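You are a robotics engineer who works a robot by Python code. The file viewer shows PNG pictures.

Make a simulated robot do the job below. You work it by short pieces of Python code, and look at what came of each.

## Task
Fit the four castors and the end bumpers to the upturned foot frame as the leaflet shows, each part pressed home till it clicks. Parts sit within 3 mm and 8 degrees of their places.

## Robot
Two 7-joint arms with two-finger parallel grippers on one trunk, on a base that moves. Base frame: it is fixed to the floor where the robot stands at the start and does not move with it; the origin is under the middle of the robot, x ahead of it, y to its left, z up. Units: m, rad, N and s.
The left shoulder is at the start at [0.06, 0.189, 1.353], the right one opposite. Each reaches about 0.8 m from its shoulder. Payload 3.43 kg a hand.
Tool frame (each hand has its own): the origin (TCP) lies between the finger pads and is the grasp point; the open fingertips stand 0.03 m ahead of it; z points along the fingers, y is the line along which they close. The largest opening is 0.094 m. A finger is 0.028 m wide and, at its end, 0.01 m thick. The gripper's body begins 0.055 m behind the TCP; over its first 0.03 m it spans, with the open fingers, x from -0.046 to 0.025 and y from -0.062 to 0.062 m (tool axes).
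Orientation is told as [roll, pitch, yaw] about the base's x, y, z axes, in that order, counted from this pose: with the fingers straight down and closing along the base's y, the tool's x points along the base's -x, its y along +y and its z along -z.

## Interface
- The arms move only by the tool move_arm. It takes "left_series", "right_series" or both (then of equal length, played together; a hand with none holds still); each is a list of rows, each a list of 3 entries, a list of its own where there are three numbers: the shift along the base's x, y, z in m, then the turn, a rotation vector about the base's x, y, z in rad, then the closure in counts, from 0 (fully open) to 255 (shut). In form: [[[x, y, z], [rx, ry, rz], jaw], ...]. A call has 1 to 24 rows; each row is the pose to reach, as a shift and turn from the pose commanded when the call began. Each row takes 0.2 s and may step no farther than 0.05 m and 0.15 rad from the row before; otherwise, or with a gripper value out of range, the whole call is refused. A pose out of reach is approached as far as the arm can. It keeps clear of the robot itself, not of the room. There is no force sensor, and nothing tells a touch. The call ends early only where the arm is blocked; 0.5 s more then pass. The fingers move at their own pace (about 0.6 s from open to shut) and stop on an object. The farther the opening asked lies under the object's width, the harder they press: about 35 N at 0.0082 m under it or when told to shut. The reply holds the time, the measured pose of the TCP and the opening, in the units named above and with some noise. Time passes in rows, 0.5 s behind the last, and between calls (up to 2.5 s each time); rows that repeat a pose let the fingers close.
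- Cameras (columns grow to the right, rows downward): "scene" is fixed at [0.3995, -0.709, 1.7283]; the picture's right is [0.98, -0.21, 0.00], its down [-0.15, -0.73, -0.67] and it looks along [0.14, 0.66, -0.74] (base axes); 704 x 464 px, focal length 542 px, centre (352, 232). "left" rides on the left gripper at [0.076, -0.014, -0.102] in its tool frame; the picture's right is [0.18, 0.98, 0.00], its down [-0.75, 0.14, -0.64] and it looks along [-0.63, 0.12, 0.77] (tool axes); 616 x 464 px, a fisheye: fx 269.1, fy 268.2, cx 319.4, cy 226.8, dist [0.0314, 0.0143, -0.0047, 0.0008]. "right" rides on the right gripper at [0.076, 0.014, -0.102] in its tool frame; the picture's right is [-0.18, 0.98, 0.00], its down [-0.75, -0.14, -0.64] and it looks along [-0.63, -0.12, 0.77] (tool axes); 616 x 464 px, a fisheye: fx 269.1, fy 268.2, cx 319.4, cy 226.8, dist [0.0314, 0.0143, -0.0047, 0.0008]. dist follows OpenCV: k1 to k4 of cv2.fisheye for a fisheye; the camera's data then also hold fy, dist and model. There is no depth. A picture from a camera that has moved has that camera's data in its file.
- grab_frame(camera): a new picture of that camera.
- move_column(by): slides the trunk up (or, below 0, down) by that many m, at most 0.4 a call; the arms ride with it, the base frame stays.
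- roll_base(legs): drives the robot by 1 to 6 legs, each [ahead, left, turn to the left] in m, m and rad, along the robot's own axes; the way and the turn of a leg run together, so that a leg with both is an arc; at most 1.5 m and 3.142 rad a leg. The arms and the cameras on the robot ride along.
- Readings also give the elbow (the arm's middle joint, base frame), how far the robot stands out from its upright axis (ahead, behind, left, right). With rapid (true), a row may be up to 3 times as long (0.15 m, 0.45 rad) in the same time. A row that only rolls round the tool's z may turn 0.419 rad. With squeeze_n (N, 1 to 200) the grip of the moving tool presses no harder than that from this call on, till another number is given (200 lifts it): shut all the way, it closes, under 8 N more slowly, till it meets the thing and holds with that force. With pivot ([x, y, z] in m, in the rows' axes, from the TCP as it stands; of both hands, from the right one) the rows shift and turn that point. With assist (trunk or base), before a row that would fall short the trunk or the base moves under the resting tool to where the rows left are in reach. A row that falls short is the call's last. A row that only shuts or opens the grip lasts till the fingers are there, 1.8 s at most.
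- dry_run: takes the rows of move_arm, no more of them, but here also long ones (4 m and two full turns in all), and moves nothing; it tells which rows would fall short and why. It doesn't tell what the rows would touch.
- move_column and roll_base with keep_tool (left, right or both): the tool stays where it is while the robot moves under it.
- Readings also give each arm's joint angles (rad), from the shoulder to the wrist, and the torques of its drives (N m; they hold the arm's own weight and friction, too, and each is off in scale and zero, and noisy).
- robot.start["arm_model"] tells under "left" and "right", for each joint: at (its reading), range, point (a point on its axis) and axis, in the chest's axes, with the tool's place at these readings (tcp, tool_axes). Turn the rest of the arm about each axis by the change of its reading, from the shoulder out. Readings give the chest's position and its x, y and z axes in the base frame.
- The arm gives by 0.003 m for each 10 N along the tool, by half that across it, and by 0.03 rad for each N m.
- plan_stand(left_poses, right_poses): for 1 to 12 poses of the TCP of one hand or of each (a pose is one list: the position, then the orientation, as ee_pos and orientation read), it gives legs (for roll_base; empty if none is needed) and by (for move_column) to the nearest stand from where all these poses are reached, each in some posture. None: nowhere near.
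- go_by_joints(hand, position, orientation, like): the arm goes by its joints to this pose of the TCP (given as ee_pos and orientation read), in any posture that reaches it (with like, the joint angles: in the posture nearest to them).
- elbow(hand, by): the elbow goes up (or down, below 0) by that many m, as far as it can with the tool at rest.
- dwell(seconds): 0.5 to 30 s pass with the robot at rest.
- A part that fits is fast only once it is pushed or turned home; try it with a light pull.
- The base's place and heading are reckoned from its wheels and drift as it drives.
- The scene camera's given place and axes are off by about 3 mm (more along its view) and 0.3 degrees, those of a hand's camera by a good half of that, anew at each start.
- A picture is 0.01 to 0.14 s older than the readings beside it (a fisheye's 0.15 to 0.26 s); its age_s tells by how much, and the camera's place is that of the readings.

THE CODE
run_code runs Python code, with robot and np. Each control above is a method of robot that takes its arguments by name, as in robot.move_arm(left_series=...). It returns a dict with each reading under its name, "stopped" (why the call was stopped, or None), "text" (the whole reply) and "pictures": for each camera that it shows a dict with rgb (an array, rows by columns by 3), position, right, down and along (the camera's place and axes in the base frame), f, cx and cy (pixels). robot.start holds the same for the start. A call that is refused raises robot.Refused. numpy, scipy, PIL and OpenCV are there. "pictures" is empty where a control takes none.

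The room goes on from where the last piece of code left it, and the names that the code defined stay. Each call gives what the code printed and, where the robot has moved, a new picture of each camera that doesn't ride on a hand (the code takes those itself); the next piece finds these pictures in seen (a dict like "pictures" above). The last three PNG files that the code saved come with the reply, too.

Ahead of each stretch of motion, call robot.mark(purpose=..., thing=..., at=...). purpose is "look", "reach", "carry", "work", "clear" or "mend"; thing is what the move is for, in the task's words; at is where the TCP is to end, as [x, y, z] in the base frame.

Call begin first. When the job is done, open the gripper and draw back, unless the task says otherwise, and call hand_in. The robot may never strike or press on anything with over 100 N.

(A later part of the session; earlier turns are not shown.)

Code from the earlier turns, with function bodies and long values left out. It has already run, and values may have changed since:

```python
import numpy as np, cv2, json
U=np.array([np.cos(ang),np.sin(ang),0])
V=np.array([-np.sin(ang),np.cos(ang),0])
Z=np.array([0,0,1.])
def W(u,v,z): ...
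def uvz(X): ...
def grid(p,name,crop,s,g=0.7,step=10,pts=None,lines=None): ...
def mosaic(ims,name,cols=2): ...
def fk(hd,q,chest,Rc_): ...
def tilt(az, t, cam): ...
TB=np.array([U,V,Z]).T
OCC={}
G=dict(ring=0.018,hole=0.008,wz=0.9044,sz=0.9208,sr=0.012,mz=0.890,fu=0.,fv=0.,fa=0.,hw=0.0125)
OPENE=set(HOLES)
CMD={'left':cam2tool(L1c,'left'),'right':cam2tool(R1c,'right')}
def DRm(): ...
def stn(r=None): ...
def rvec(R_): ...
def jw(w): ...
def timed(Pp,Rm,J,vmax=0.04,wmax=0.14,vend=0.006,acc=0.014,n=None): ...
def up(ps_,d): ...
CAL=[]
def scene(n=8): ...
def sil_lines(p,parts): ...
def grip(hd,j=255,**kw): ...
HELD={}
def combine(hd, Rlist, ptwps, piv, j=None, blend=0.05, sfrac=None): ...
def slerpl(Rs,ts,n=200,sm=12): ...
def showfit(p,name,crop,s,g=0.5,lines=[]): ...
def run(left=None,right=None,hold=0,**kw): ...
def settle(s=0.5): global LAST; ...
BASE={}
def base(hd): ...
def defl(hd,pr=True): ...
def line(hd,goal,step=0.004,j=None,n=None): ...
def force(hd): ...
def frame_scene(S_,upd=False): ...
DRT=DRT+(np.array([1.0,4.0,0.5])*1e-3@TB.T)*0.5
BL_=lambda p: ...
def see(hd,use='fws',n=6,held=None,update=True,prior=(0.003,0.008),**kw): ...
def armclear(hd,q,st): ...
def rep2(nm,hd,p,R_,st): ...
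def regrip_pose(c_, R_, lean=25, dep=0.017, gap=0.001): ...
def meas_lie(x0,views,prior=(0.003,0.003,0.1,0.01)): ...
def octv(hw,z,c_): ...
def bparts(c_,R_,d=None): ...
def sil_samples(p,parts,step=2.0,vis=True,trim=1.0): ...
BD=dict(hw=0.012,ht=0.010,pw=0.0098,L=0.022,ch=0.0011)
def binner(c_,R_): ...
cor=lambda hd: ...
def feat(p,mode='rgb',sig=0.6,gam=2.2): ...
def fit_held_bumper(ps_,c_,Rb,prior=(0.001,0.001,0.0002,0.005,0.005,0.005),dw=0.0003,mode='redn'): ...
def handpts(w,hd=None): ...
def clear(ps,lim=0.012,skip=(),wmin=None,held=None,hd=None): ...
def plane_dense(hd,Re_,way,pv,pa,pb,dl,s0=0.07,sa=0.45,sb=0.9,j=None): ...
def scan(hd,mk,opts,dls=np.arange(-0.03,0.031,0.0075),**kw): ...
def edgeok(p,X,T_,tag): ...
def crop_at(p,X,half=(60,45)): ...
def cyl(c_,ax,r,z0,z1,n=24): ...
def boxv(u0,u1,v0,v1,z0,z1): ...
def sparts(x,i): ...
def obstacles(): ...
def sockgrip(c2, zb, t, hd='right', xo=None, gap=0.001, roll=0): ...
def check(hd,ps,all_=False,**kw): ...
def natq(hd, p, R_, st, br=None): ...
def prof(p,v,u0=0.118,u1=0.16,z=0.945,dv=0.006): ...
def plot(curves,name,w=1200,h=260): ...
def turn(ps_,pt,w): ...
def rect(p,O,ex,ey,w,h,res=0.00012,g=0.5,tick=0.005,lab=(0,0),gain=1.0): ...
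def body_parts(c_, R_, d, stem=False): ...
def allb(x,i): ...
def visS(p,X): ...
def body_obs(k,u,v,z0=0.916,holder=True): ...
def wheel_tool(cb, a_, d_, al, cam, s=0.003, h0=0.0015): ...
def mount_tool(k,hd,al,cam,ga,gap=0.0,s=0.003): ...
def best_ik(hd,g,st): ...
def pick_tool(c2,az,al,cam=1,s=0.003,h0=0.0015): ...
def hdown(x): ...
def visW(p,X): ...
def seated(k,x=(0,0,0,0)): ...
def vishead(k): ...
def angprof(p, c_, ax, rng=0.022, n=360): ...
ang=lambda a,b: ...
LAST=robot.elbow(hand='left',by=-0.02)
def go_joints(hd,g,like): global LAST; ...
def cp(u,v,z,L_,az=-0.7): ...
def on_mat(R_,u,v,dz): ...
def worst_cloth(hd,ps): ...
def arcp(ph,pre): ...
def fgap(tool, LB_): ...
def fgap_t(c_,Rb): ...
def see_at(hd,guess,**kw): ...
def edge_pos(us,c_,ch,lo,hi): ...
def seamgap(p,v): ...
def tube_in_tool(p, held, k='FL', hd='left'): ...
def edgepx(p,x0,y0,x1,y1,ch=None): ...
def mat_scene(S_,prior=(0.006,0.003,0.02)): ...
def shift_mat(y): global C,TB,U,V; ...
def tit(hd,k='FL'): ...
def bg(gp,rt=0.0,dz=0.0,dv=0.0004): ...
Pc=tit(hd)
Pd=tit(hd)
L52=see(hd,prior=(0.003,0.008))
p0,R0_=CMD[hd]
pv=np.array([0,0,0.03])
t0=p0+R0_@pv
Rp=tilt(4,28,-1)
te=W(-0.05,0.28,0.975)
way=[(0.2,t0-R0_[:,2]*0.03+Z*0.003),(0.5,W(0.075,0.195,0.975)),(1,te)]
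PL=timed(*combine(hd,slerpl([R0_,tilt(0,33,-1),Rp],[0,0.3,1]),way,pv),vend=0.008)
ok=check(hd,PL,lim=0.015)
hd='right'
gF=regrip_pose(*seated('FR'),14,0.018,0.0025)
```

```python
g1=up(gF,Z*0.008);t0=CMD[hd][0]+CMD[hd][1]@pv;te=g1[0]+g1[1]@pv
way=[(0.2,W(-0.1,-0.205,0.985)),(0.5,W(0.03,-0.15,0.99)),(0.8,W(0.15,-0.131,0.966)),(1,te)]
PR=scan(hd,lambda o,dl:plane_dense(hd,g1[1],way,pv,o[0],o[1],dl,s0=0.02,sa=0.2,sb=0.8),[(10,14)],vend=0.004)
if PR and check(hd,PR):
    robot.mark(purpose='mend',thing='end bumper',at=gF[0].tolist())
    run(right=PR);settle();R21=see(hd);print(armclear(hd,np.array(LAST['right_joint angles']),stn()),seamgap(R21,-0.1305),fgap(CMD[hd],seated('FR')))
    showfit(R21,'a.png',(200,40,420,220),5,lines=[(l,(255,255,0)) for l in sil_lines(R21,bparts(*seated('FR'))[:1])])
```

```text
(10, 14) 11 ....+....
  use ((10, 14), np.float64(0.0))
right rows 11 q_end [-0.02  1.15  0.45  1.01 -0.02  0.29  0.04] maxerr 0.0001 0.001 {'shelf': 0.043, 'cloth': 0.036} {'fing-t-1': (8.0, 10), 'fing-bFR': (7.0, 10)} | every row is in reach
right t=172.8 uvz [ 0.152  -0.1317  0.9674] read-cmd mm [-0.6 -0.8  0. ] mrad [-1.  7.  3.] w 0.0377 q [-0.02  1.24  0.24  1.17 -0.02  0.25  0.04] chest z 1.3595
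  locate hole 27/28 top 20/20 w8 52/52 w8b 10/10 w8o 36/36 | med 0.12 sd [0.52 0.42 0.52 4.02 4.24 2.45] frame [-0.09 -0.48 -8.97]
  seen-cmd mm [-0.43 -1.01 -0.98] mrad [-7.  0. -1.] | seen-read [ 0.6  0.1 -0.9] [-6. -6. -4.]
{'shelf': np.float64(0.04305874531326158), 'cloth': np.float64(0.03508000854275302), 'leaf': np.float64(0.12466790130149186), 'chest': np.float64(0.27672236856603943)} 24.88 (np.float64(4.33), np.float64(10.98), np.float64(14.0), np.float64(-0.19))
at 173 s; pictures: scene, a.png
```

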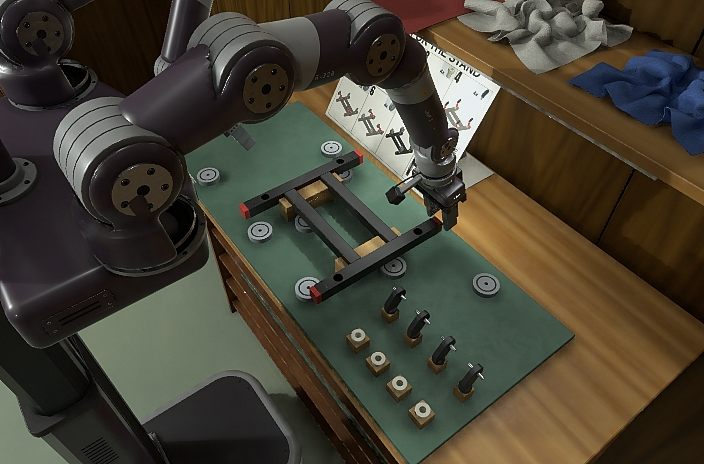

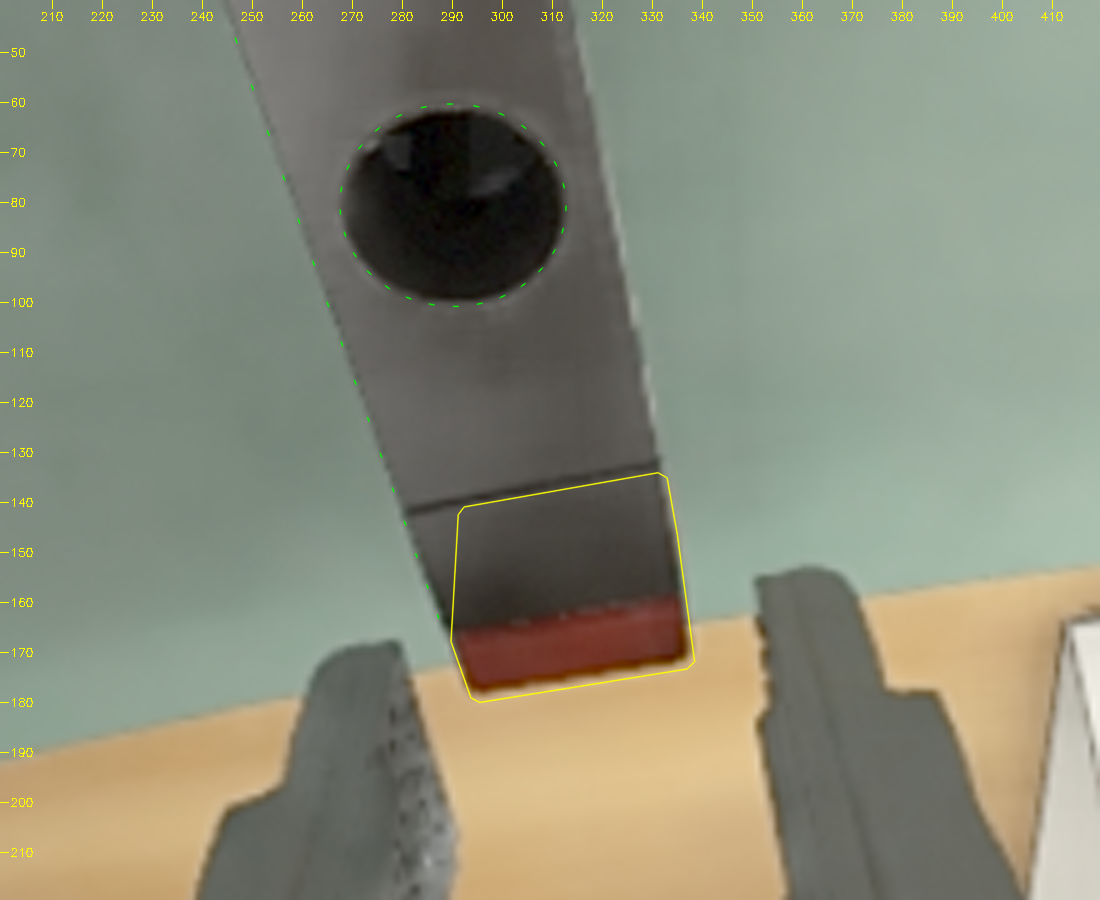

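```python
gF=regrip_pose(*seated('FR'),14,0.0175,0.002)
run(right=line(hd,gF,0.004,j=jw(0.03)));base(hd);grip(hd,255,squeeze_n=7);settle()
R22=see(hd,update=False,held=[([0.0,-0.012,0.0],[0.0,0.012,0.0])]);print(fgap(R22['tool'],seated('FR')),seamgap(R22,-0.131),force(hd));f0=frame_scene(scene())
robot.mark(purpose='work',thing='end bumper',at=(CMD[hd][0]+U*0.004).tolist())
run(right=line(hd,up(CMD[hd],U*0.0042-Z*0.0004),0.0015));defl(hd);print(force(hd));settle(1.0);defl(hd);print(force(hd))
R23=see(hd,update=False);print(fgap(R23['tool'],seated('FR')),seamgap(R23,-0.131));f1=frame_scene(scene())
mosaic([grid(p,None,(270,135,365,200),7) for p in(R22,R23)],'a.png')
```

```text
right t=174.0 uvz [ 0.1516 -0.1329  0.9602] read-cmd mm [ 0.2 -1.1  0.3] mrad [-1.  7.  6.] w 0.0296 q [-0.02  1.26  0.24  1.15 -0.02  0.25  0.04] chest z 1.3595
right t=174.8 uvz [ 0.1511 -0.133   0.96  ] read-cmd mm [-0.3 -1.2  0.1] mrad [5. 7. 6.] w 0.0246 q [-0.01  1.26  0.24  1.15  0.    0.25  0.02] chest z 1.3595
  locate hole 27/28 top 20/20 w8 52/52 w8b 9/10 w8o 36/36 | med 0.11 sd [0.5  0.39 0.47 3.86 4.1  2.41] frame [-0.03 -0.63 -9.5 ]
  seen-cmd mm [ 0.07 -0.77 -1.13] mrad [-1.  0.  2.] | seen-read [ 0.4  0.4 -1.2] [-6. -9. -1.]
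(np.float64(1.81), np.float64(18.62), np.float64(14.0), np.float64(-0.55)) 24.79 [ 3.6167 -0.1744 -1.9901]
  frame by scene (mm,mrad) [-0.59 -0.34 -4.33] 612 [0.07 0.06 0.55]
right t=176.3 uvz [ 0.1554 -0.1315  0.9593] read-cmd mm [-0.2  0.4 -0.2] mrad [3. 6. 9.] w 0.0242 q [-0.01  1.28  0.23  1.13  0.    0.26  0.02] chest z 1.3596
   defl uvz mm [-0.4  1.4 -0.5] mrad [ 4. -1.  3.] w 0.0242 dtau [ 0.5  0.7  0.4 -0.1 -0.2  0.   0.1]
[ 0.9178 -0.9799 -2.0751]
   defl uvz mm [-0.8  1.3 -0.5] mrad [ 6. -2. -1.] w 0.0243 dtau [ 0.3  1.7  1.   0.8 -0.   0.6  0.1]
[-0.622  -0.5858 -2.4902]
  locate hole 26/28 top 20/20 w8 52/52 w8b 15/15 w8o 36/36 | med 0.11 sd [0.49 0.37 0.46 3.79 4.06 2.39] frame [ 0.53 -0.79 -5.56]
  seen-cmd mm [ 0.32 -0.76 -1.49] mrad [-2. -4.  2.] | seen-read [ 0.8 -0.9 -1.3] [ -7. -10.  -3.]
(np.float64(4.92), np.float64(19.45), np.float64(14.3), np.float64(-0.94)) 27.46
  frame by scene (mm,mrad) [-0.01 -0.65  0.94] 610 [0.07 0.06 0.55]
at 177 s; pictures: scene, a.png
```

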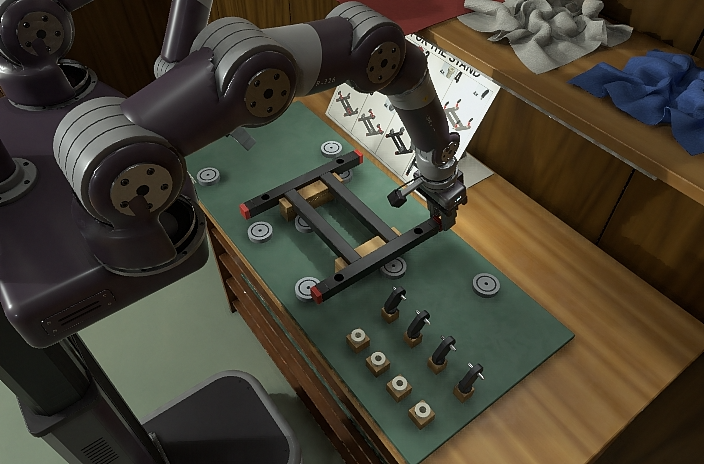

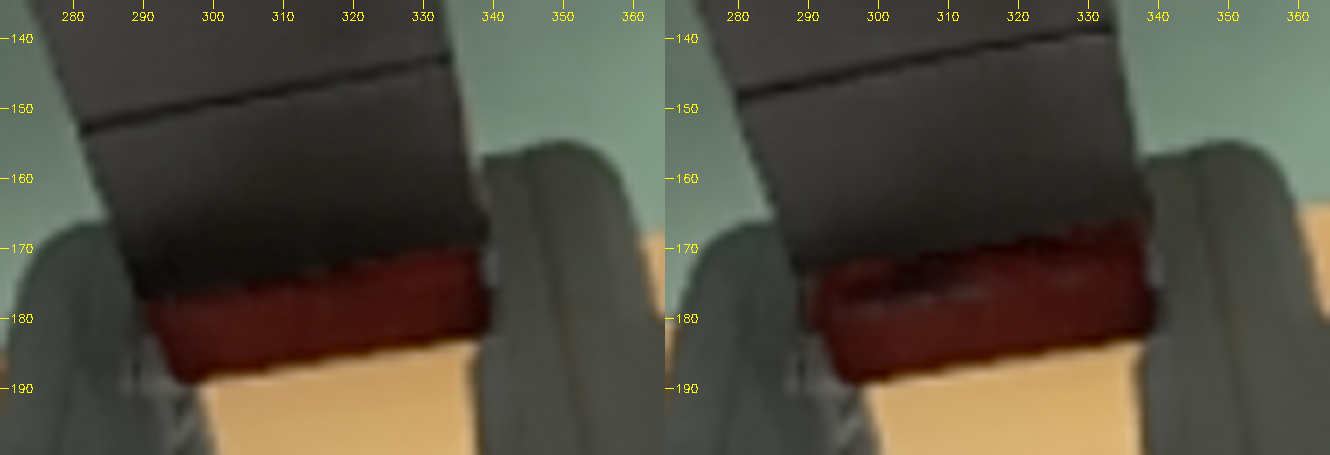

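```python
print({k:v for k,v in LAST.items() if k not in('text','pictures')})
print(BASE['right'], G, BD)
from PIL import Image
p=robot.grab_frame(camera='right')['pictures']['right'];Image.fromarray(p['rgb']).resize((1232,928),Image.LANCZOS).save('a.png')
s=robot.grab_frame(camera='scene')['pictures']['scene'];Image.fromarray(s['rgb']).resize((1408,928),Image.LANCZOS).save('b.png')
```

```text
{'stopped': None, 'clock': 177.3, 'left_ee_pos': [0.3497, 0.2716, 1.0027], 'left_orientation': [-0.005, -0.482, 0.501], 'left_gripper_width': 0.0404, 'left_joint angles': [0.182, 1.234, -0.04, 2.457, -0.073, -0.991, -0.068], 'left_joint torques': [-0.3, -12.6, -4.67, 1.28, -0.08, -0.61, -0.01], 'left_elbow': [0.3465, 0.282, 1.4415], 'right_ee_pos': [0.7237, -0.0071, 0.9592], 'right_orientation': [0.005, -0.239, 0.434], 'right_gripper_width': 0.0243, 'right_joint angles': [-0.014, 1.278, 0.23, 1.136, -0.003, 0.257, 0.023], 'right_joint torques': [0.26, -10.78, -4.74, -1.88, -0.05, 0.23, 0.01], 'right_elbow': [0.5375, -0.1021, 1.3837], 'trunk travel left (down, up)': [-0.928, 0.062], 'robot x, y, heading': [0.1192, -0.0919, 0.447], 'stands out': [0.614, 0.264, 0.299, 0.259], 'chest position': [0.1208, -0.0904, 1.3596], 'chest axes': [[0.9045, 0.4265, -0.0022], [-0.4266, 0.9045, -0.0004], [0.0018, 0.0013, 1.0]]}
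(array([ 0.0006, -0.0009,  0.0003]), array([-0.0039,  0.0063,  0.0059]), array([ -0.04, -12.51,  -5.75,  -2.63,   0.  ,  -0.35,  -0.06])) {'ring': 0.0174, 'hole': np.float64(0.008910385207165646), 'wz': np.float64(0.9044044013495022), 'sz': 0.9211, 'sr': 0.0119, 'mz': 0.8922, 'fu': np.float64(0.0005260063619613212), 'fv': np.float64(-0.0007937063472594545), 'fa': np.float64(-0.005560137743785734), 'hw': np.float64(0.012137302678526361), 'seam': 0.1255, 'wh': np.float64(0.0034210788049000955), 'mu': -0.19, 'hh': np.float64(0.024522767025798524), 'ue': np.float64(0.13988087606581032), 'hu': 0.095, 'hv': 0.13, 'xu': np.float64(0.04483977109369382), 'xh': 0.0245, 'xw': np.float64(0.011595972683281733), 'xz': 0.945, 'wr': np.float64(0.02486516336186896), 'wb': np.float64(0.8924070853583848)} {'hw': 0.012, 'ht': 0.01, 'pw': 0.01, 'L': 0.022, 'ch': 0.0017}
at 177 s; pictures: a.png, b.png
```

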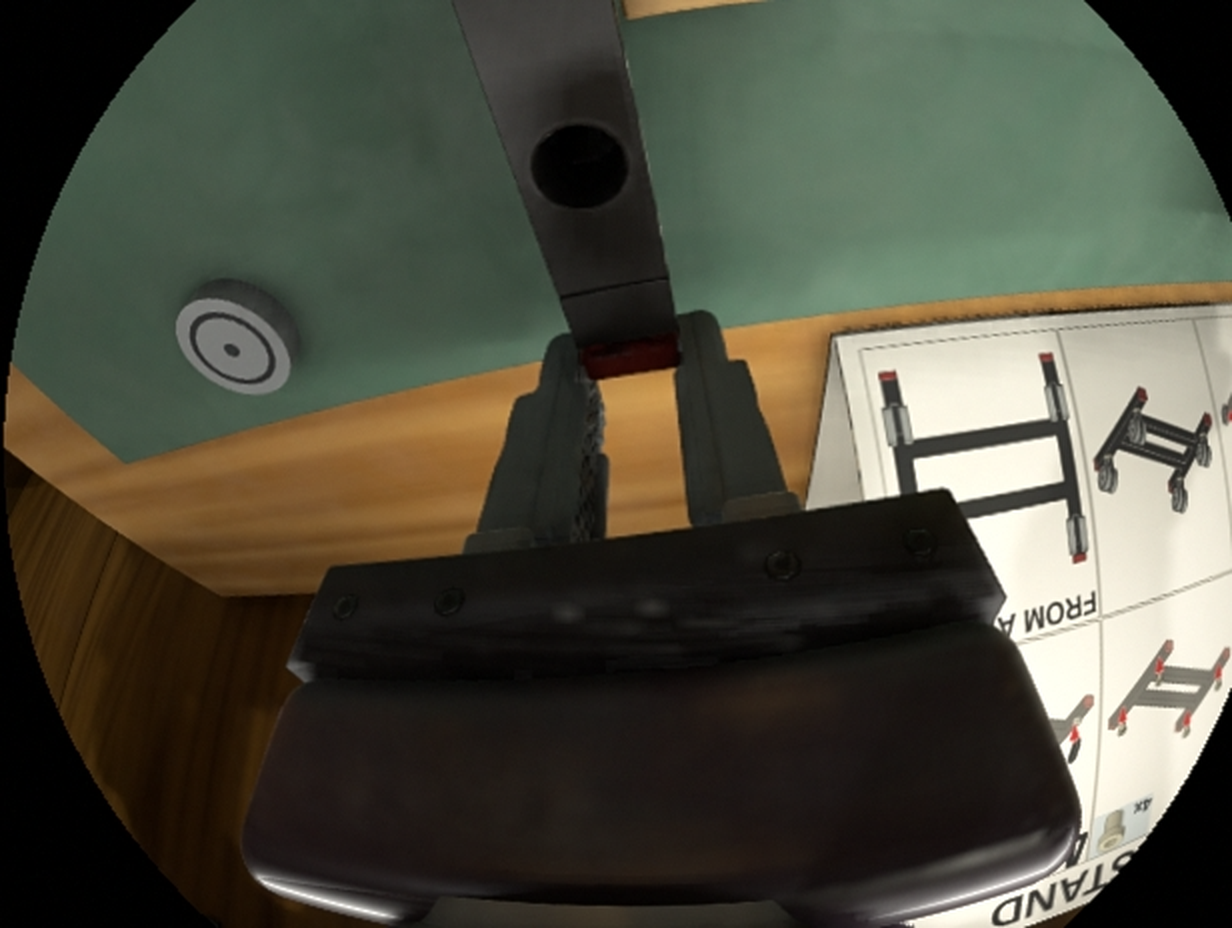

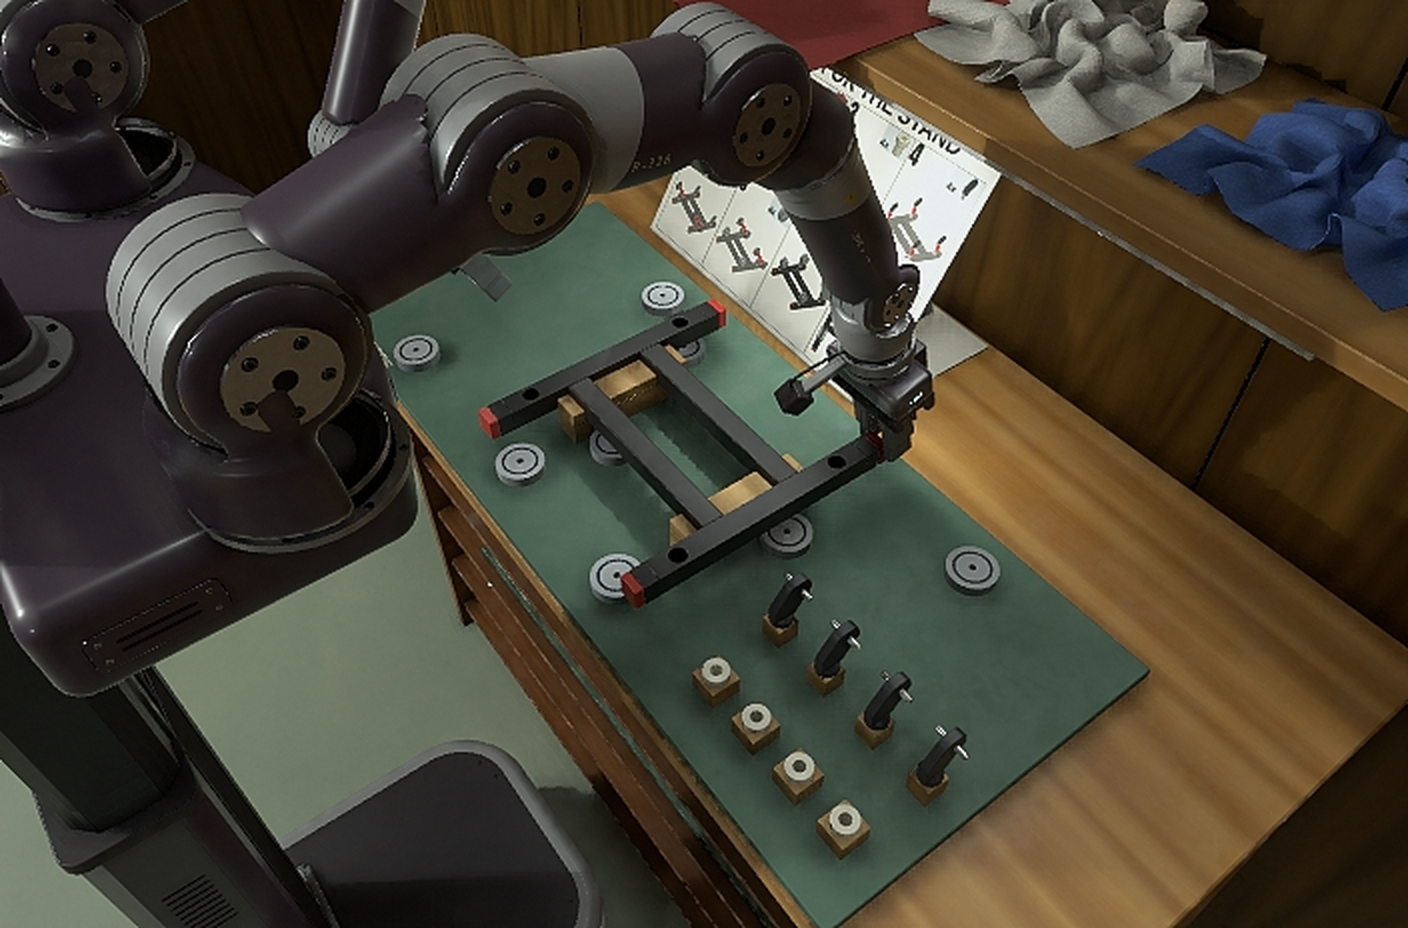

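```python
hd='right'
print('R22 tool',np.round(uvz(R22['tool'][0])*1e3,2),'R23',np.round(uvz(R23['tool'][0])*1e3,2),'gF',np.round(uvz(gF[0])*1e3,2),'CMD',np.round(uvz(CMD[hd][0])*1e3,2))
g=up(gF,U*0.0175-Z*0.0008)
robot.mark(purpose='mend',thing='far-right end bumper',at=list(map(float,g[0])))
run(right=line(hd,g,0.005));settle(0.5)
R24=see(hd,update=False);print(np.round(uvz(R24['tool'][0])*1e3,2),np.round(rvec(R24['tool'][1]@R22['tool'][1].T)@TB*1e3))
Image.fromarray(np.asarray(R24['rgb']).astype(np.uint8)).crop((230,100,400,230)).resize((1020,780),Image.LANCZOS).save('a.png')
```

```text
R22 tool [ 151.51 -132.6   958.77] R23 [ 155.84 -132.56  957.97] gF [ 151.43 -131.84  959.9 ] CMD [ 155.63 -131.84  959.5 ]
right t=178.4 uvz [ 0.1667 -0.1324  0.959 ] read-cmd mm [-2.2 -0.5 -0.1] mrad [5. 7. 5.] w 0.0243 q [-0.01  1.32  0.2   1.07 -0.    0.31  0.02] chest z 1.3591
  locate hole 28/28 top 16/16 w8 52/52 w8b 7/8 w8o 36/36 | med 0.11 sd [0.52 0.37 0.48 3.71 4.1  2.63] frame [ 0.7  -0.96 -5.27]
  seen-cmd mm [-0.15 -1.09 -2.87] mrad [-5. -1.  2.] | seen-read [ 1.7 -0.3 -2.9] [-10.  -6.  -3.]
[ 168.75 -132.83  956.22] [-4. -1.  0.]
at 179 s; pictures: scene, a.png
```

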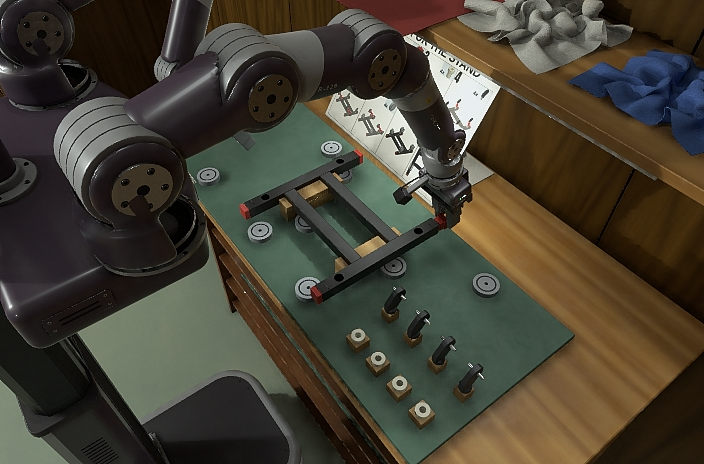

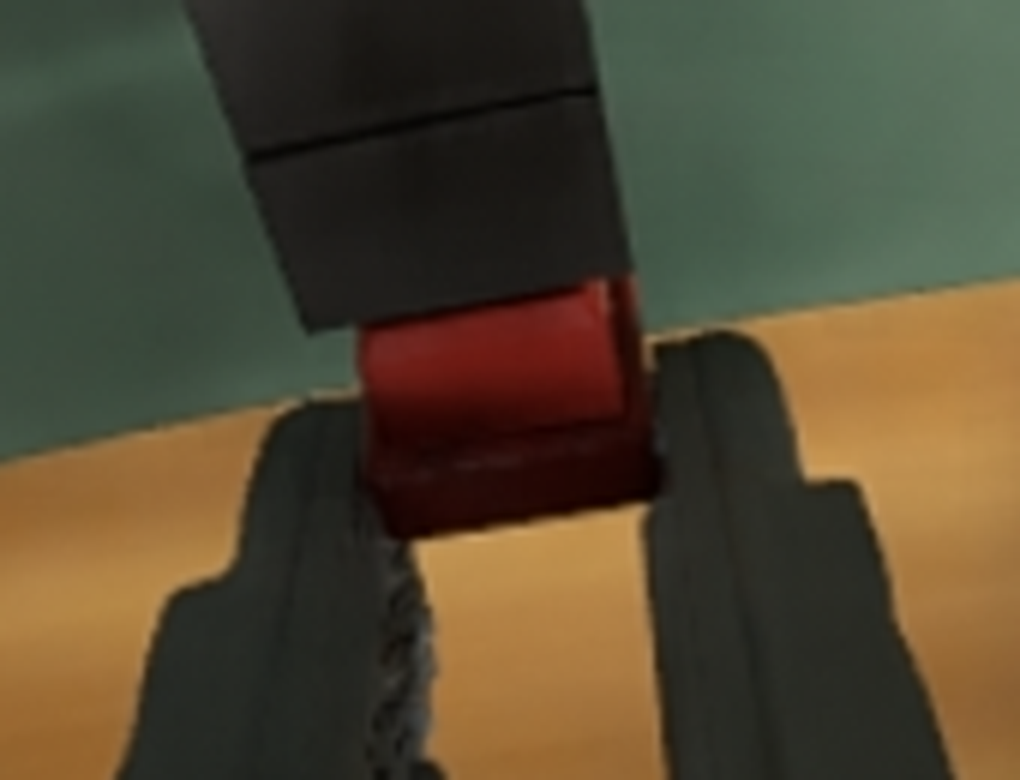

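```python
for c in CAL[-4:]:
    t,R_=c['read'];t=DRm()@t+DRT;print(np.round(uvz(t)*1e3,2),np.round(uvz(c['cam'][0])*1e3,2),np.round(c['q'],3))
# held pose from the seated picture
LBs=seated('FR');t,R_=R22['tool'];print(fgap(R22['tool'],LBs))
HF=(R_.T@(LBs[0]-t),R_.T@LBs[1])
for P_ in (R22,R23,R24):
    t,R_=P_['tool'];held=(t+R_@HF[0],R_@HF[1])
    try: print(tube_in_tool(P_,HF,'FR','right'))
    except Exception as e: print('e',e)
mosaic([cv2.resize(np.clip(255*(np.asarray(P_['rgb'],np.float32)/255)**0.6,0,255).astype(np.uint8)[125:205,260:370],None,fx=6,fy=6,interpolation=cv2.INTER_CUBIC) for P_ in (R22,R23,R24)],'a.png',2)
```

```text
[ 151.56 -131.89  967.32] [  52.29 -115.89 1048.37] [-0.017  1.239  0.241  1.173 -0.023  0.248  0.044]
[ 151.15 -133.02  960.02] [  51.67 -117.19 1040.83] [-0.014  1.265  0.237  1.152 -0.003  0.248  0.023]
[ 155.   -131.63  959.32] [  55.6  -117.05 1039.54] [-0.014  1.278  0.23   1.136 -0.003  0.257  0.023]
[ 167.06 -132.54  959.12] [  68.8  -117.14 1038.1 ] [-0.014  1.326  0.195  1.068 -0.002  0.311  0.021]
(np.float64(0.53), np.float64(18.62), np.float64(14.0), np.float64(-0.86))
(array([ 1.57,  0.06,  0.92,  1.28, -3.32,  2.92]), np.int64(123))
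(array([ 2.54, -0.33,  1.82,  4.1 ,  2.8 , 10.19]), np.int64(93))
(array([ -0.29,  -0.11,   1.9 , -20.25,  -2.21,   9.63]), np.int64(78))
at 179 s; pictures: a.png
```

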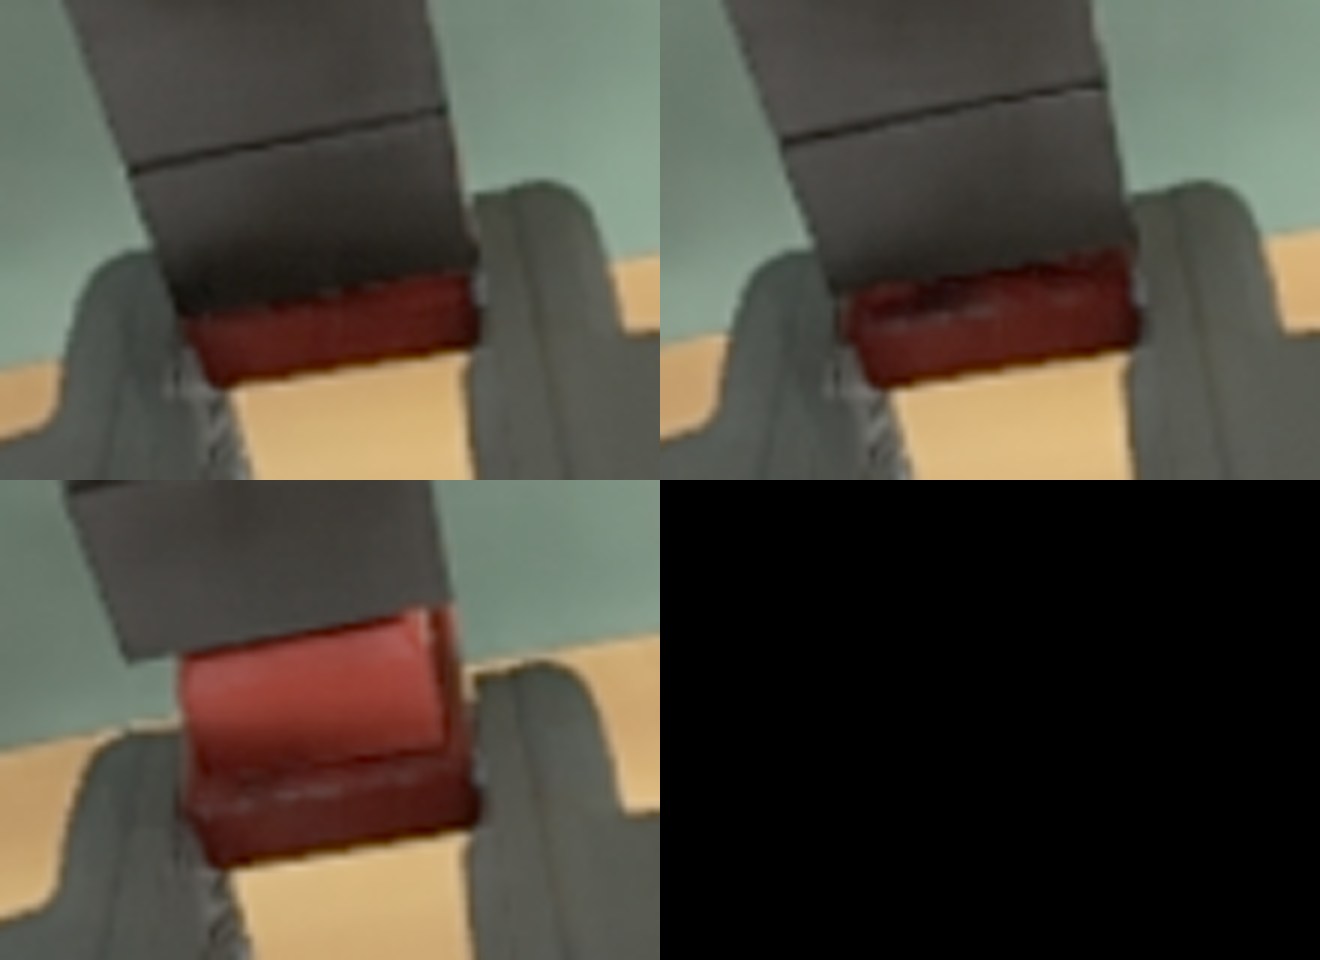

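```python
g=up(gF,U*0.014+Z*0.0008)
robot.mark(purpose='mend',thing='far-right end bumper',at=list(map(float,gF[0])))
run(right=line(hd,g,0.005));settle(0.5)
R25=see(hd,update=False);print(np.round((R25['tool'][0]-R22['tool'][0])@TB*1e3,2),np.round(rvec(R25['tool'][1]@R22['tool'][1].T)@TB*1e3))
def fkq(hd,q=None): 
    t,R_,_,_=fk(hd,np.array(LAST[hd+'_joint angles'] if q is None else q),*stn());return t,R_
print([np.round(uvz(fkq(hd,c['q'])[0])*1e3,1) for c in CAL[-4:]])
print(tube_in_tool(R25,HF,'FR','right'))
```

```text
right t=179.4 uvz [ 0.1647 -0.133   0.9598] read-cmd mm [-0.8 -1.1 -0.9] mrad [5. 5. 5.] w 0.0243 q [-0.01  1.31  0.21  1.09  0.    0.3   0.02] chest z 1.3591
  locate hole 28/28 top 29/29 w8 52/52 w8b 13/13 w8o 36/36 | med 0.12 sd [0.46 0.36 0.4  3.62 4.05 2.36] frame [ 0.72 -0.9  -5.1 ]
  seen-cmd mm [-0.18 -2.15 -3.34] mrad [-4. -1.  1.] | seen-read [ 0.2 -1.  -2.4] [-9. -6. -4.]
[13.72 -1.32 -1.41] [-3. -1. -1.]
[array([ 150.8, -131.8,  961.5]), array([ 153.6, -131.7,  960.2]), array([ 167.4, -131.5,  959.9]), array([ 163. , -132.5,  960.2])]
(array([  0.87,  -1.29,   1.31, -11.45,  -0.84,   6.5 ]), np.int64(80))
at 180 s; pictures: scene
```

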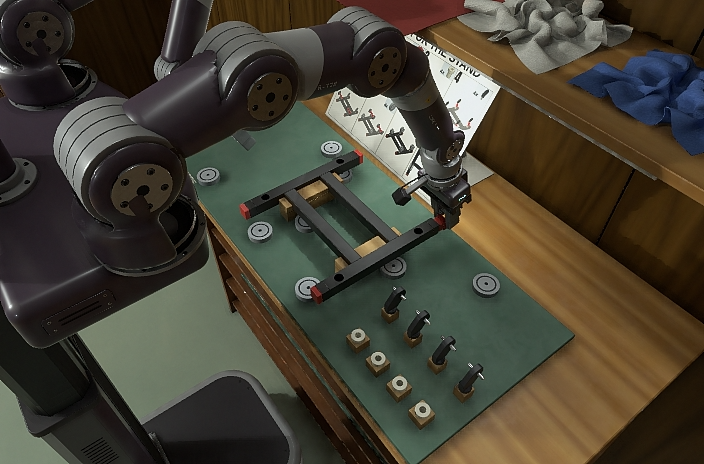

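```python
off=V*0.0011+Z*0.0020
base(hd)
a=up(gF,U*0.0135+off);b=up(gF,U*0.007+off)
run(right=[(*a,255),(*a,255)]+[(*up(gF,U*x+off),255) for x in(0.011,0.009,0.007)])
defl(hd);print(np.round(force(hd),1));settle(0.5)
R26=see(hd,update=False);print(np.round((R26['tool'][0]-R22['tool'][0])@TB*1e3,2),np.round(rvec(R26['tool'][1]@R22['tool'][1].T)@TB*1e3))
def z6(P_,box=(125,205,260,370),k=6,g=0.6): return cv2.resize(np.clip(255*(np.asarray(P_['rgb'],np.float32)/255)**g,0,255).astype(np.uint8)[box[0]:box[1],box[2]:box[3]],None,fx=k,fy=k,interpolation=cv2.INTER_CUBIC)
mosaic([z6(R25),z6(R26)],'a.png',2)
```

```text
right t=181.1 uvz [ 0.1602 -0.1319  0.9603] read-cmd mm [ 1.7 -1.2 -1.6] mrad [5. 1. 5.] w 0.0243 q [-0.01  1.28  0.22  1.12 -0.    0.26  0.02] chest z 1.3596
   defl uvz mm [ 2.1 -0.1 -0.6] mrad [-0. -4.  0.] w 0.0243 dtau [ 0.7  0.   0.5  1.7 -0.   1.1 -0.1]
[-5.9 -1.4  5. ]
  locate hole 28/28 top 18/18 w8 52/52 w8b 10/10 w8o 36/36 | med 0.12 sd [0.51 0.38 0.47 3.8  4.1  2.51] frame [ 0.2  -0.8  -8.73]
  seen-cmd mm [ 2.78 -2.08 -3.4 ] mrad [-3. -3.  1.] | seen-read [ 1.2 -0.7 -1.7] [-8. -2. -5.]
[ 9.63 -0.16 -0.29] [-2. -3. -1.]
at 182 s; pictures: scene, a.png
```

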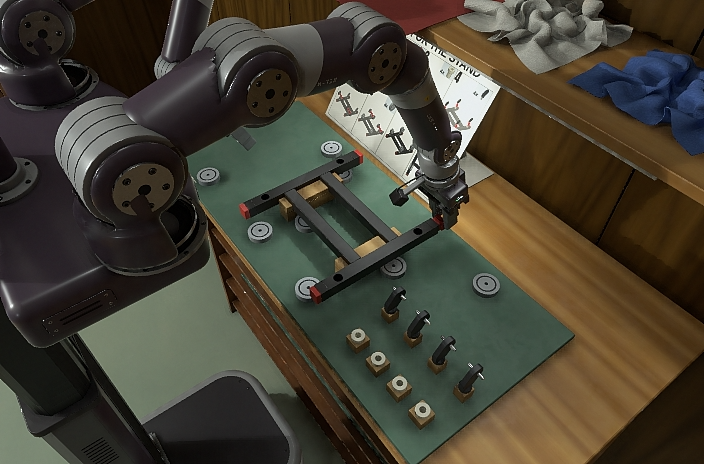

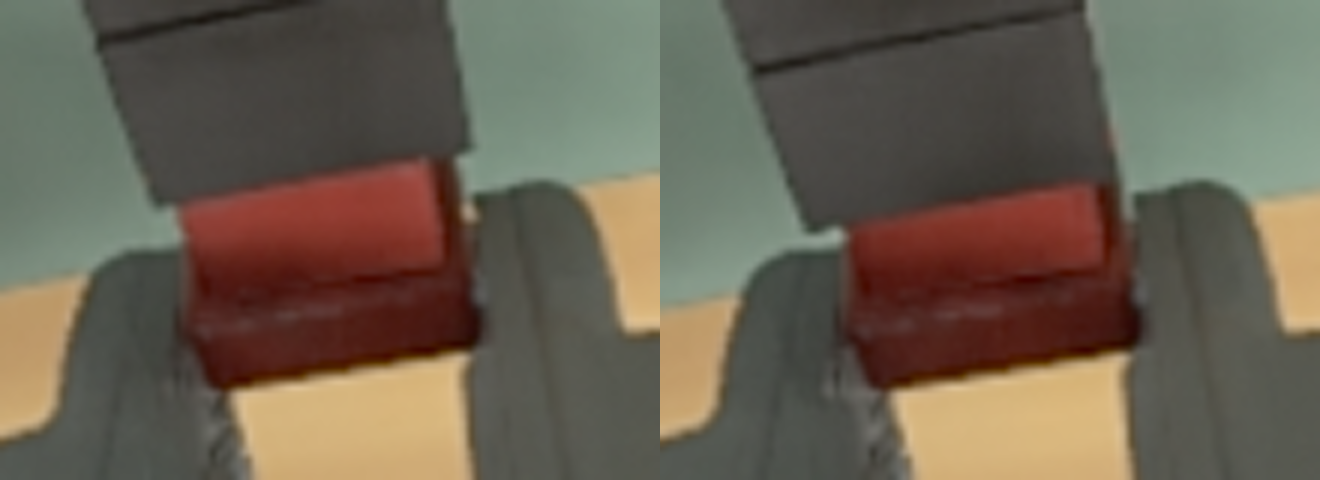

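```python
def tube_rel(p,held,gap):
    c_,Rb=held;x,n=tube_in_tool(p,(c_+Rb[:,2]*gap,Rb));x[0]+=gap*1e3;return x,n
for P_,gp in((R22,0.0015),(R23,0.004),(R24,0.018),(R25,0.015),(R26,0.0115)): print(tube_rel(P_,HF,gp))
print(np.round(HF[1],3))
S1=scene();frame_scene(S1)
X=W(0.14,-0.13,0.935);b=crop_at(S1,X,(28,28));Image.fromarray(np.clip(255*(np.asarray(S1['rgb'],np.float32)/255)**0.55,0,255).astype(np.uint8)).crop(b).resize((900,900),Image.BICUBIC).save('a.png')
mosaic([z6(P_,(135,195,275,355),8,0.5) for P_ in(R22,R24,R25,R26)],'b.png',2)
```

```text
(array([ 1.58,  0.06,  0.91,  0.99, -3.3 ,  3.69]), np.int64(123))
(array([  4.79,  -0.21,   0.93, -17.18,   0.09,   1.  ]), np.int64(118))
(array([ 17.32,  -0.23,   2.58, -10.94,  -1.11,  12.27]), np.int64(130))
(array([ 13.9 ,  -1.21,   0.66, -35.09,  -4.27,   3.76]), np.int64(132))
(array([ 10.93,   0.32,  -0.33, -38.16,  -7.92,   5.75]), np.int64(132))
[[-0.242  0.001  0.97 ]
 [-0.001  1.    -0.002]
 [-0.97  -0.001 -0.242]]
  frame by scene (mm,mrad) [-0.66 -0.37 -4.  ] 617 [0.07 0.06 0.54]
at 182 s; pictures: a.png, b.png
```

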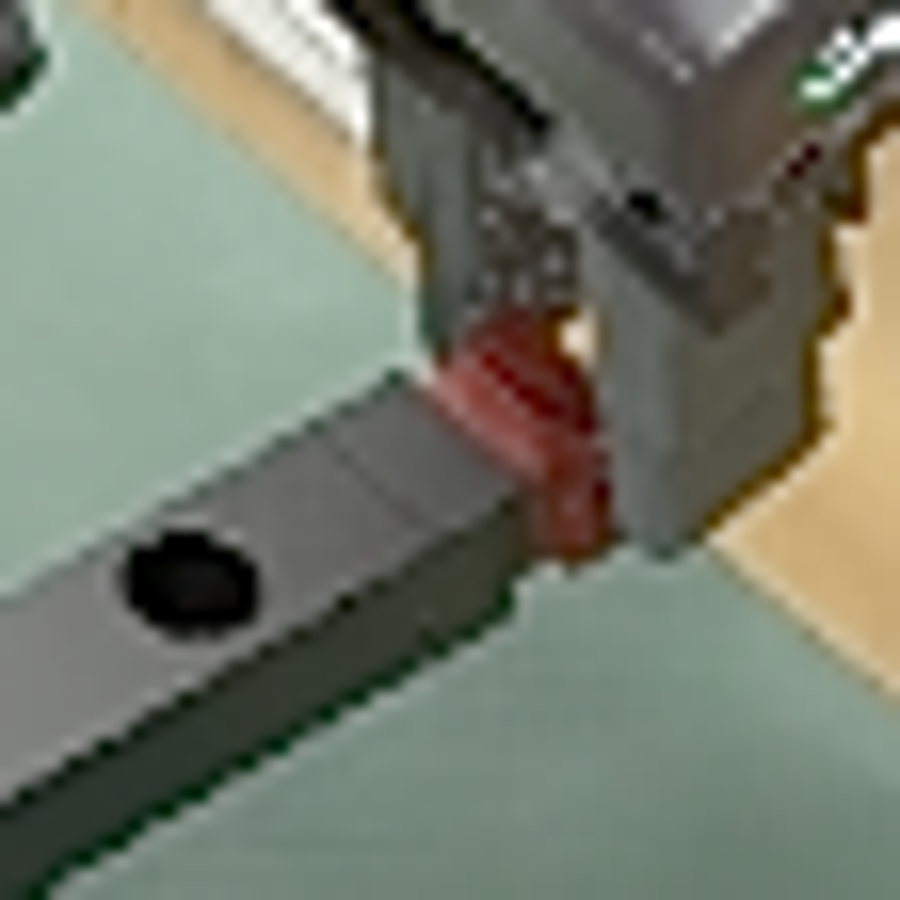

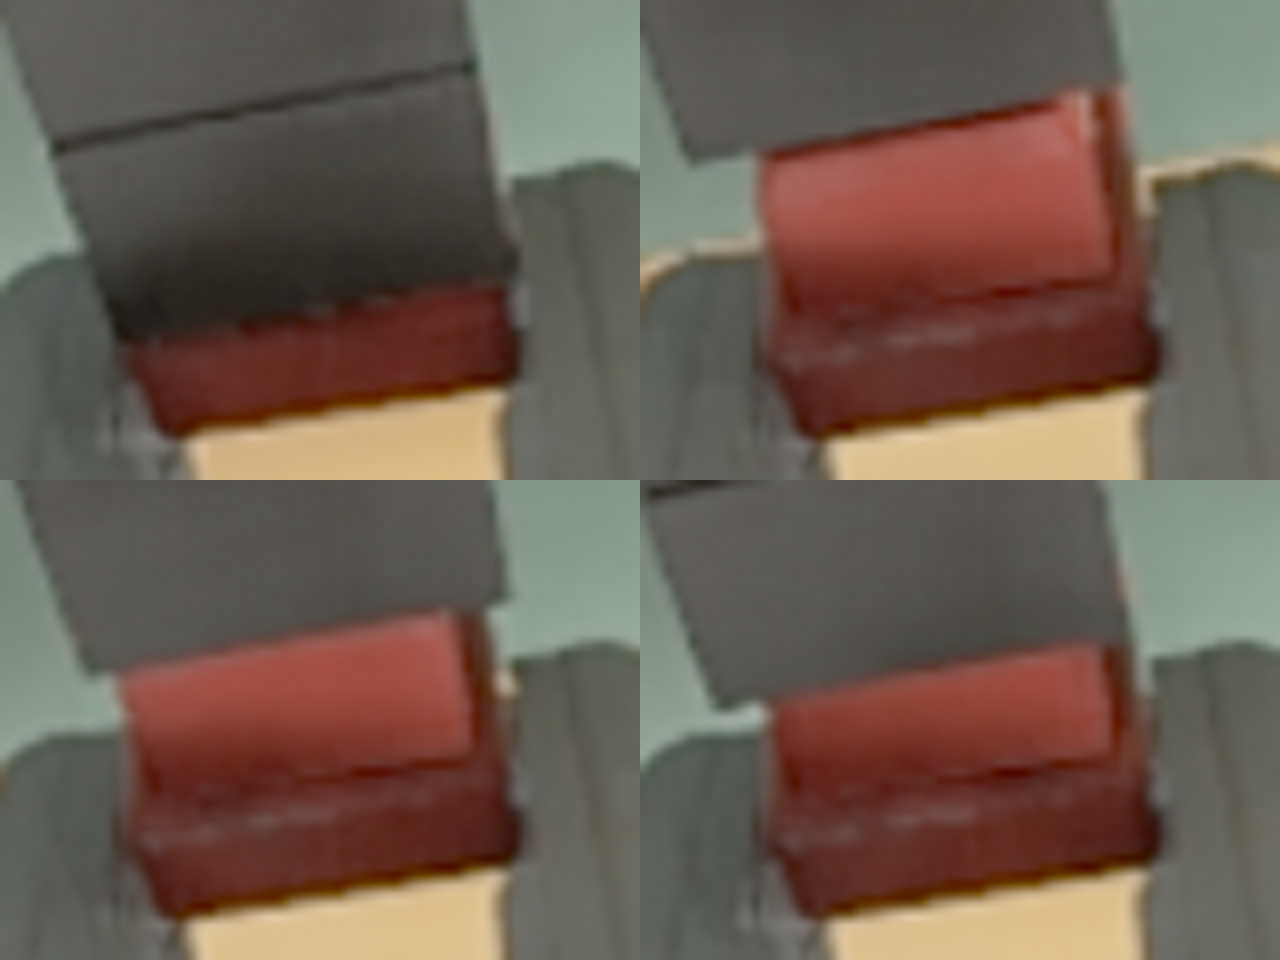

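```python
grip(hd,255,squeeze_n=200)
off=V*0.0009+Z*0.0024
run(right=[(*up(gF,U*x+off),255) for x in(0.0055,0.004,0.003)])
defl(hd);print(np.round(force(hd),1));settle(0.5)
R27=see_at(hd,up(R22['tool'],U*0.005));print(np.round((R27['tool'][0]-R22['tool'][0])@TB*1e3,2),np.round(rvec(R27['tool'][1]@R22['tool'][1].T)@TB*1e3))
mosaic([z6(P_,(135,195,275,355),8,0.5) for P_ in(R26,R27)],'b.png',2)
```

```text
right t=182.3 uvz [ 0.1584 -0.1313  0.9597] read-cmd mm [-0.1 -0.6 -2.2] mrad [ 3. -1.  5.] w 0.024 q [-0.02  1.28  0.23  1.13 -0.01  0.26  0.03] chest z 1.3597
right t=183.2 uvz [ 0.1546 -0.1319  0.9618] read-cmd mm [ 0.1 -0.9 -0.5] mrad [ 3. -3.  4.] w 0.024 q [-0.02  1.26  0.24  1.15 -0.01  0.24  0.04] chest z 1.3597
   defl uvz mm [0.6 0.1 0.5] mrad [-2. -8. -1.] w 0.024 dtau [ 0.4 -0.5 -0.4  0.2  0.1  0.3 -0.1]
[-1.5 -0.7  2.4]
  locate hole 26/28 top 20/20 w8 52/52 w8b 12/12 w8o 36/36 | med 0.10 sd [0.5  0.38 0.47 3.83 4.06 2.4 ] frame [ 0.13 -0.69 -8.77]
  seen-cmd mm [-1.28  0.41 -0.02] mrad [-2. -4. -2.] | seen-read [ 0.6 -0.3 -3. ] [-6. -3. -4.]
[ 3.62  0.48 -0.05] [-2. -4. -2.]
at 184 s; pictures: scene, b.png
```

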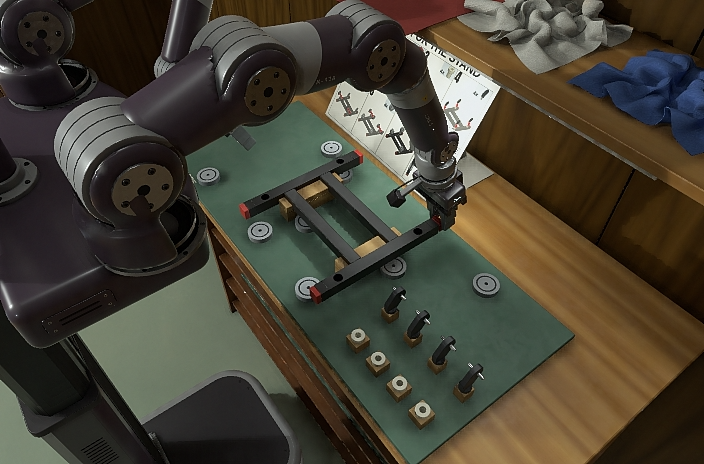

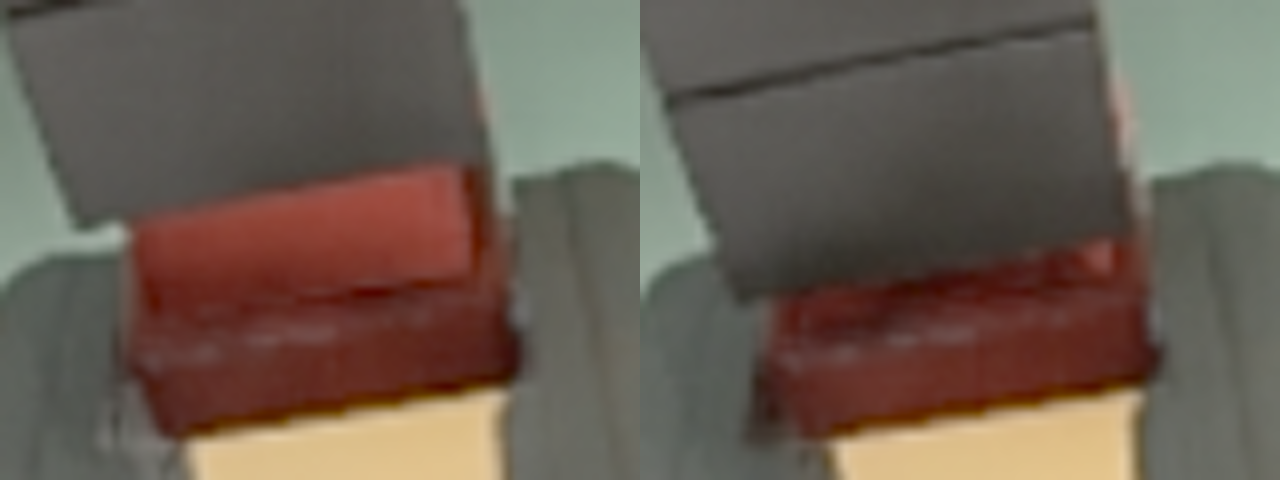

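```python
seatC=up(gF,U*-0.001+V*0.0005+Z*0.0020);pvt=W(0.145,-0.13,0.933)
robot.mark(purpose='work',thing='far-right end bumper',at=list(map(float,seatC[0])))
def pushed(seat,pvt,ax,x,rot): return up(turn(seat,pvt,rot*max(x,0)/0.012),ax*x)
rows=[(*pushed(seatC,pvt,-U,x,V*0.02),255) for x in(-0.001,0.002,0.005,0.008,0.010)]
run(right=rows);defl(hd);print(np.round(force(hd),1))
```

```text
right t=185.1 uvz [ 0.1507 -0.1323  0.9617] read-cmd mm [ 9.8 -0.9 -0.1] mrad [  5. -26.   7.] w 0.024 q [-0.01  1.23  0.26  1.19 -0.    0.19  0.02] chest z 1.3596
   defl uvz mm [10.2  0.1  0.9] mrad [ -0. -32.   2.] w 0.024 dtau [ 0.8  4.   4.4  6.3 -0.2  4.7 -0. ]
[-17.7  -1.9   8. ]
at 185 s; pictures: scene
```

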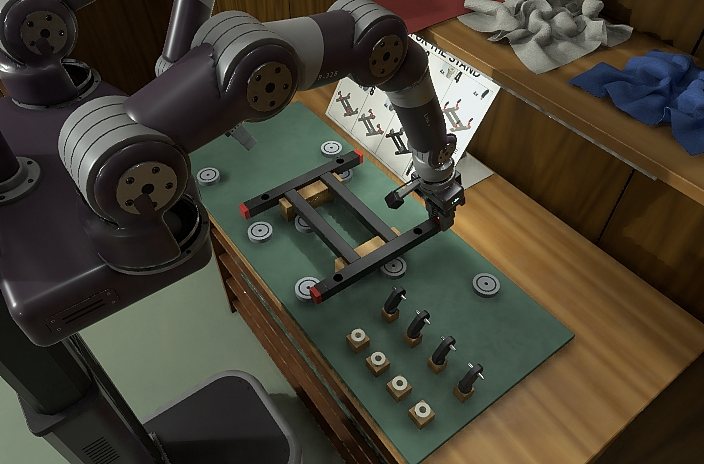

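```python
seatC=up(seatC,-Z*0.001)
run(right=[(*pushed(seatC,pvt,-U,x,V*0.02),255) for x in(0.011,0.0122,0.0122)]);defl(hd);print(np.round(force(hd),1))
R28=see_at(hd,R22['tool']);print(np.round((R28['tool'][0]-R22['tool'][0])@TB*1e3,2),np.round(rvec(R28['tool'][1]@R22['tool'][1].T)@TB*1e3),seamgap(R28,-0.13),seamgap(R22,-0.13))
S1=scene();frame_scene(S1);mat_scene(S1)
mosaic([z6(P_,(135,195,275,355),8,0.5) for P_ in(R22,R28)],'b.png',2)
```

```text
right t=185.7 uvz [ 0.1506 -0.1322  0.9617] read-cmd mm [11.8 -0.9  0.9] mrad [  3. -32.   7.] w 0.024 q [-0.02  1.23  0.27  1.2  -0.01  0.19  0.03] chest z 1.3596
   defl uvz mm [12.3  0.2  1.9] mrad [ -2. -37.   2.] w 0.024 dtau [ 0.6  4.7  5.6  7.6  0.   5.3 -0. ]
[-21.4  -1.5   9.6]
  locate hole 26/28 top 20/20 w8 52/52 w8b 10/11 w8o 36/36 | med 0.12 sd [0.5  0.39 0.47 3.84 4.08 2.41] frame [ 0.21 -0.73 -8.42]
  seen-cmd mm [0.3  0.11 0.  ] mrad [ -4. -11.   1.] | seen-read [ 0.9 -0.2 -3. ] [-8.  1. -4.]
[ 0.04  0.21 -0.06] [ -4. -11.   1.] 24.69 24.82
  frame by scene (mm,mrad) [-0.58 -0.2  -2.06] 611 [0.07 0.06 0.55]
  mat by scene (mm,mrad) [-0.11 -0.1  -0.05] 331 333 [0.09 0.08 0.3 ] {'s1': 24, 's2': 24, 's3': 24, 's4': 24, 'w1': 39, 'w2': 40, 'w3': 26, 'w4': 39, 'w5': 13, 'w6': 11, 'w7': 27, 'w8': 40}
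at 186 s; pictures: scene, b.png
```

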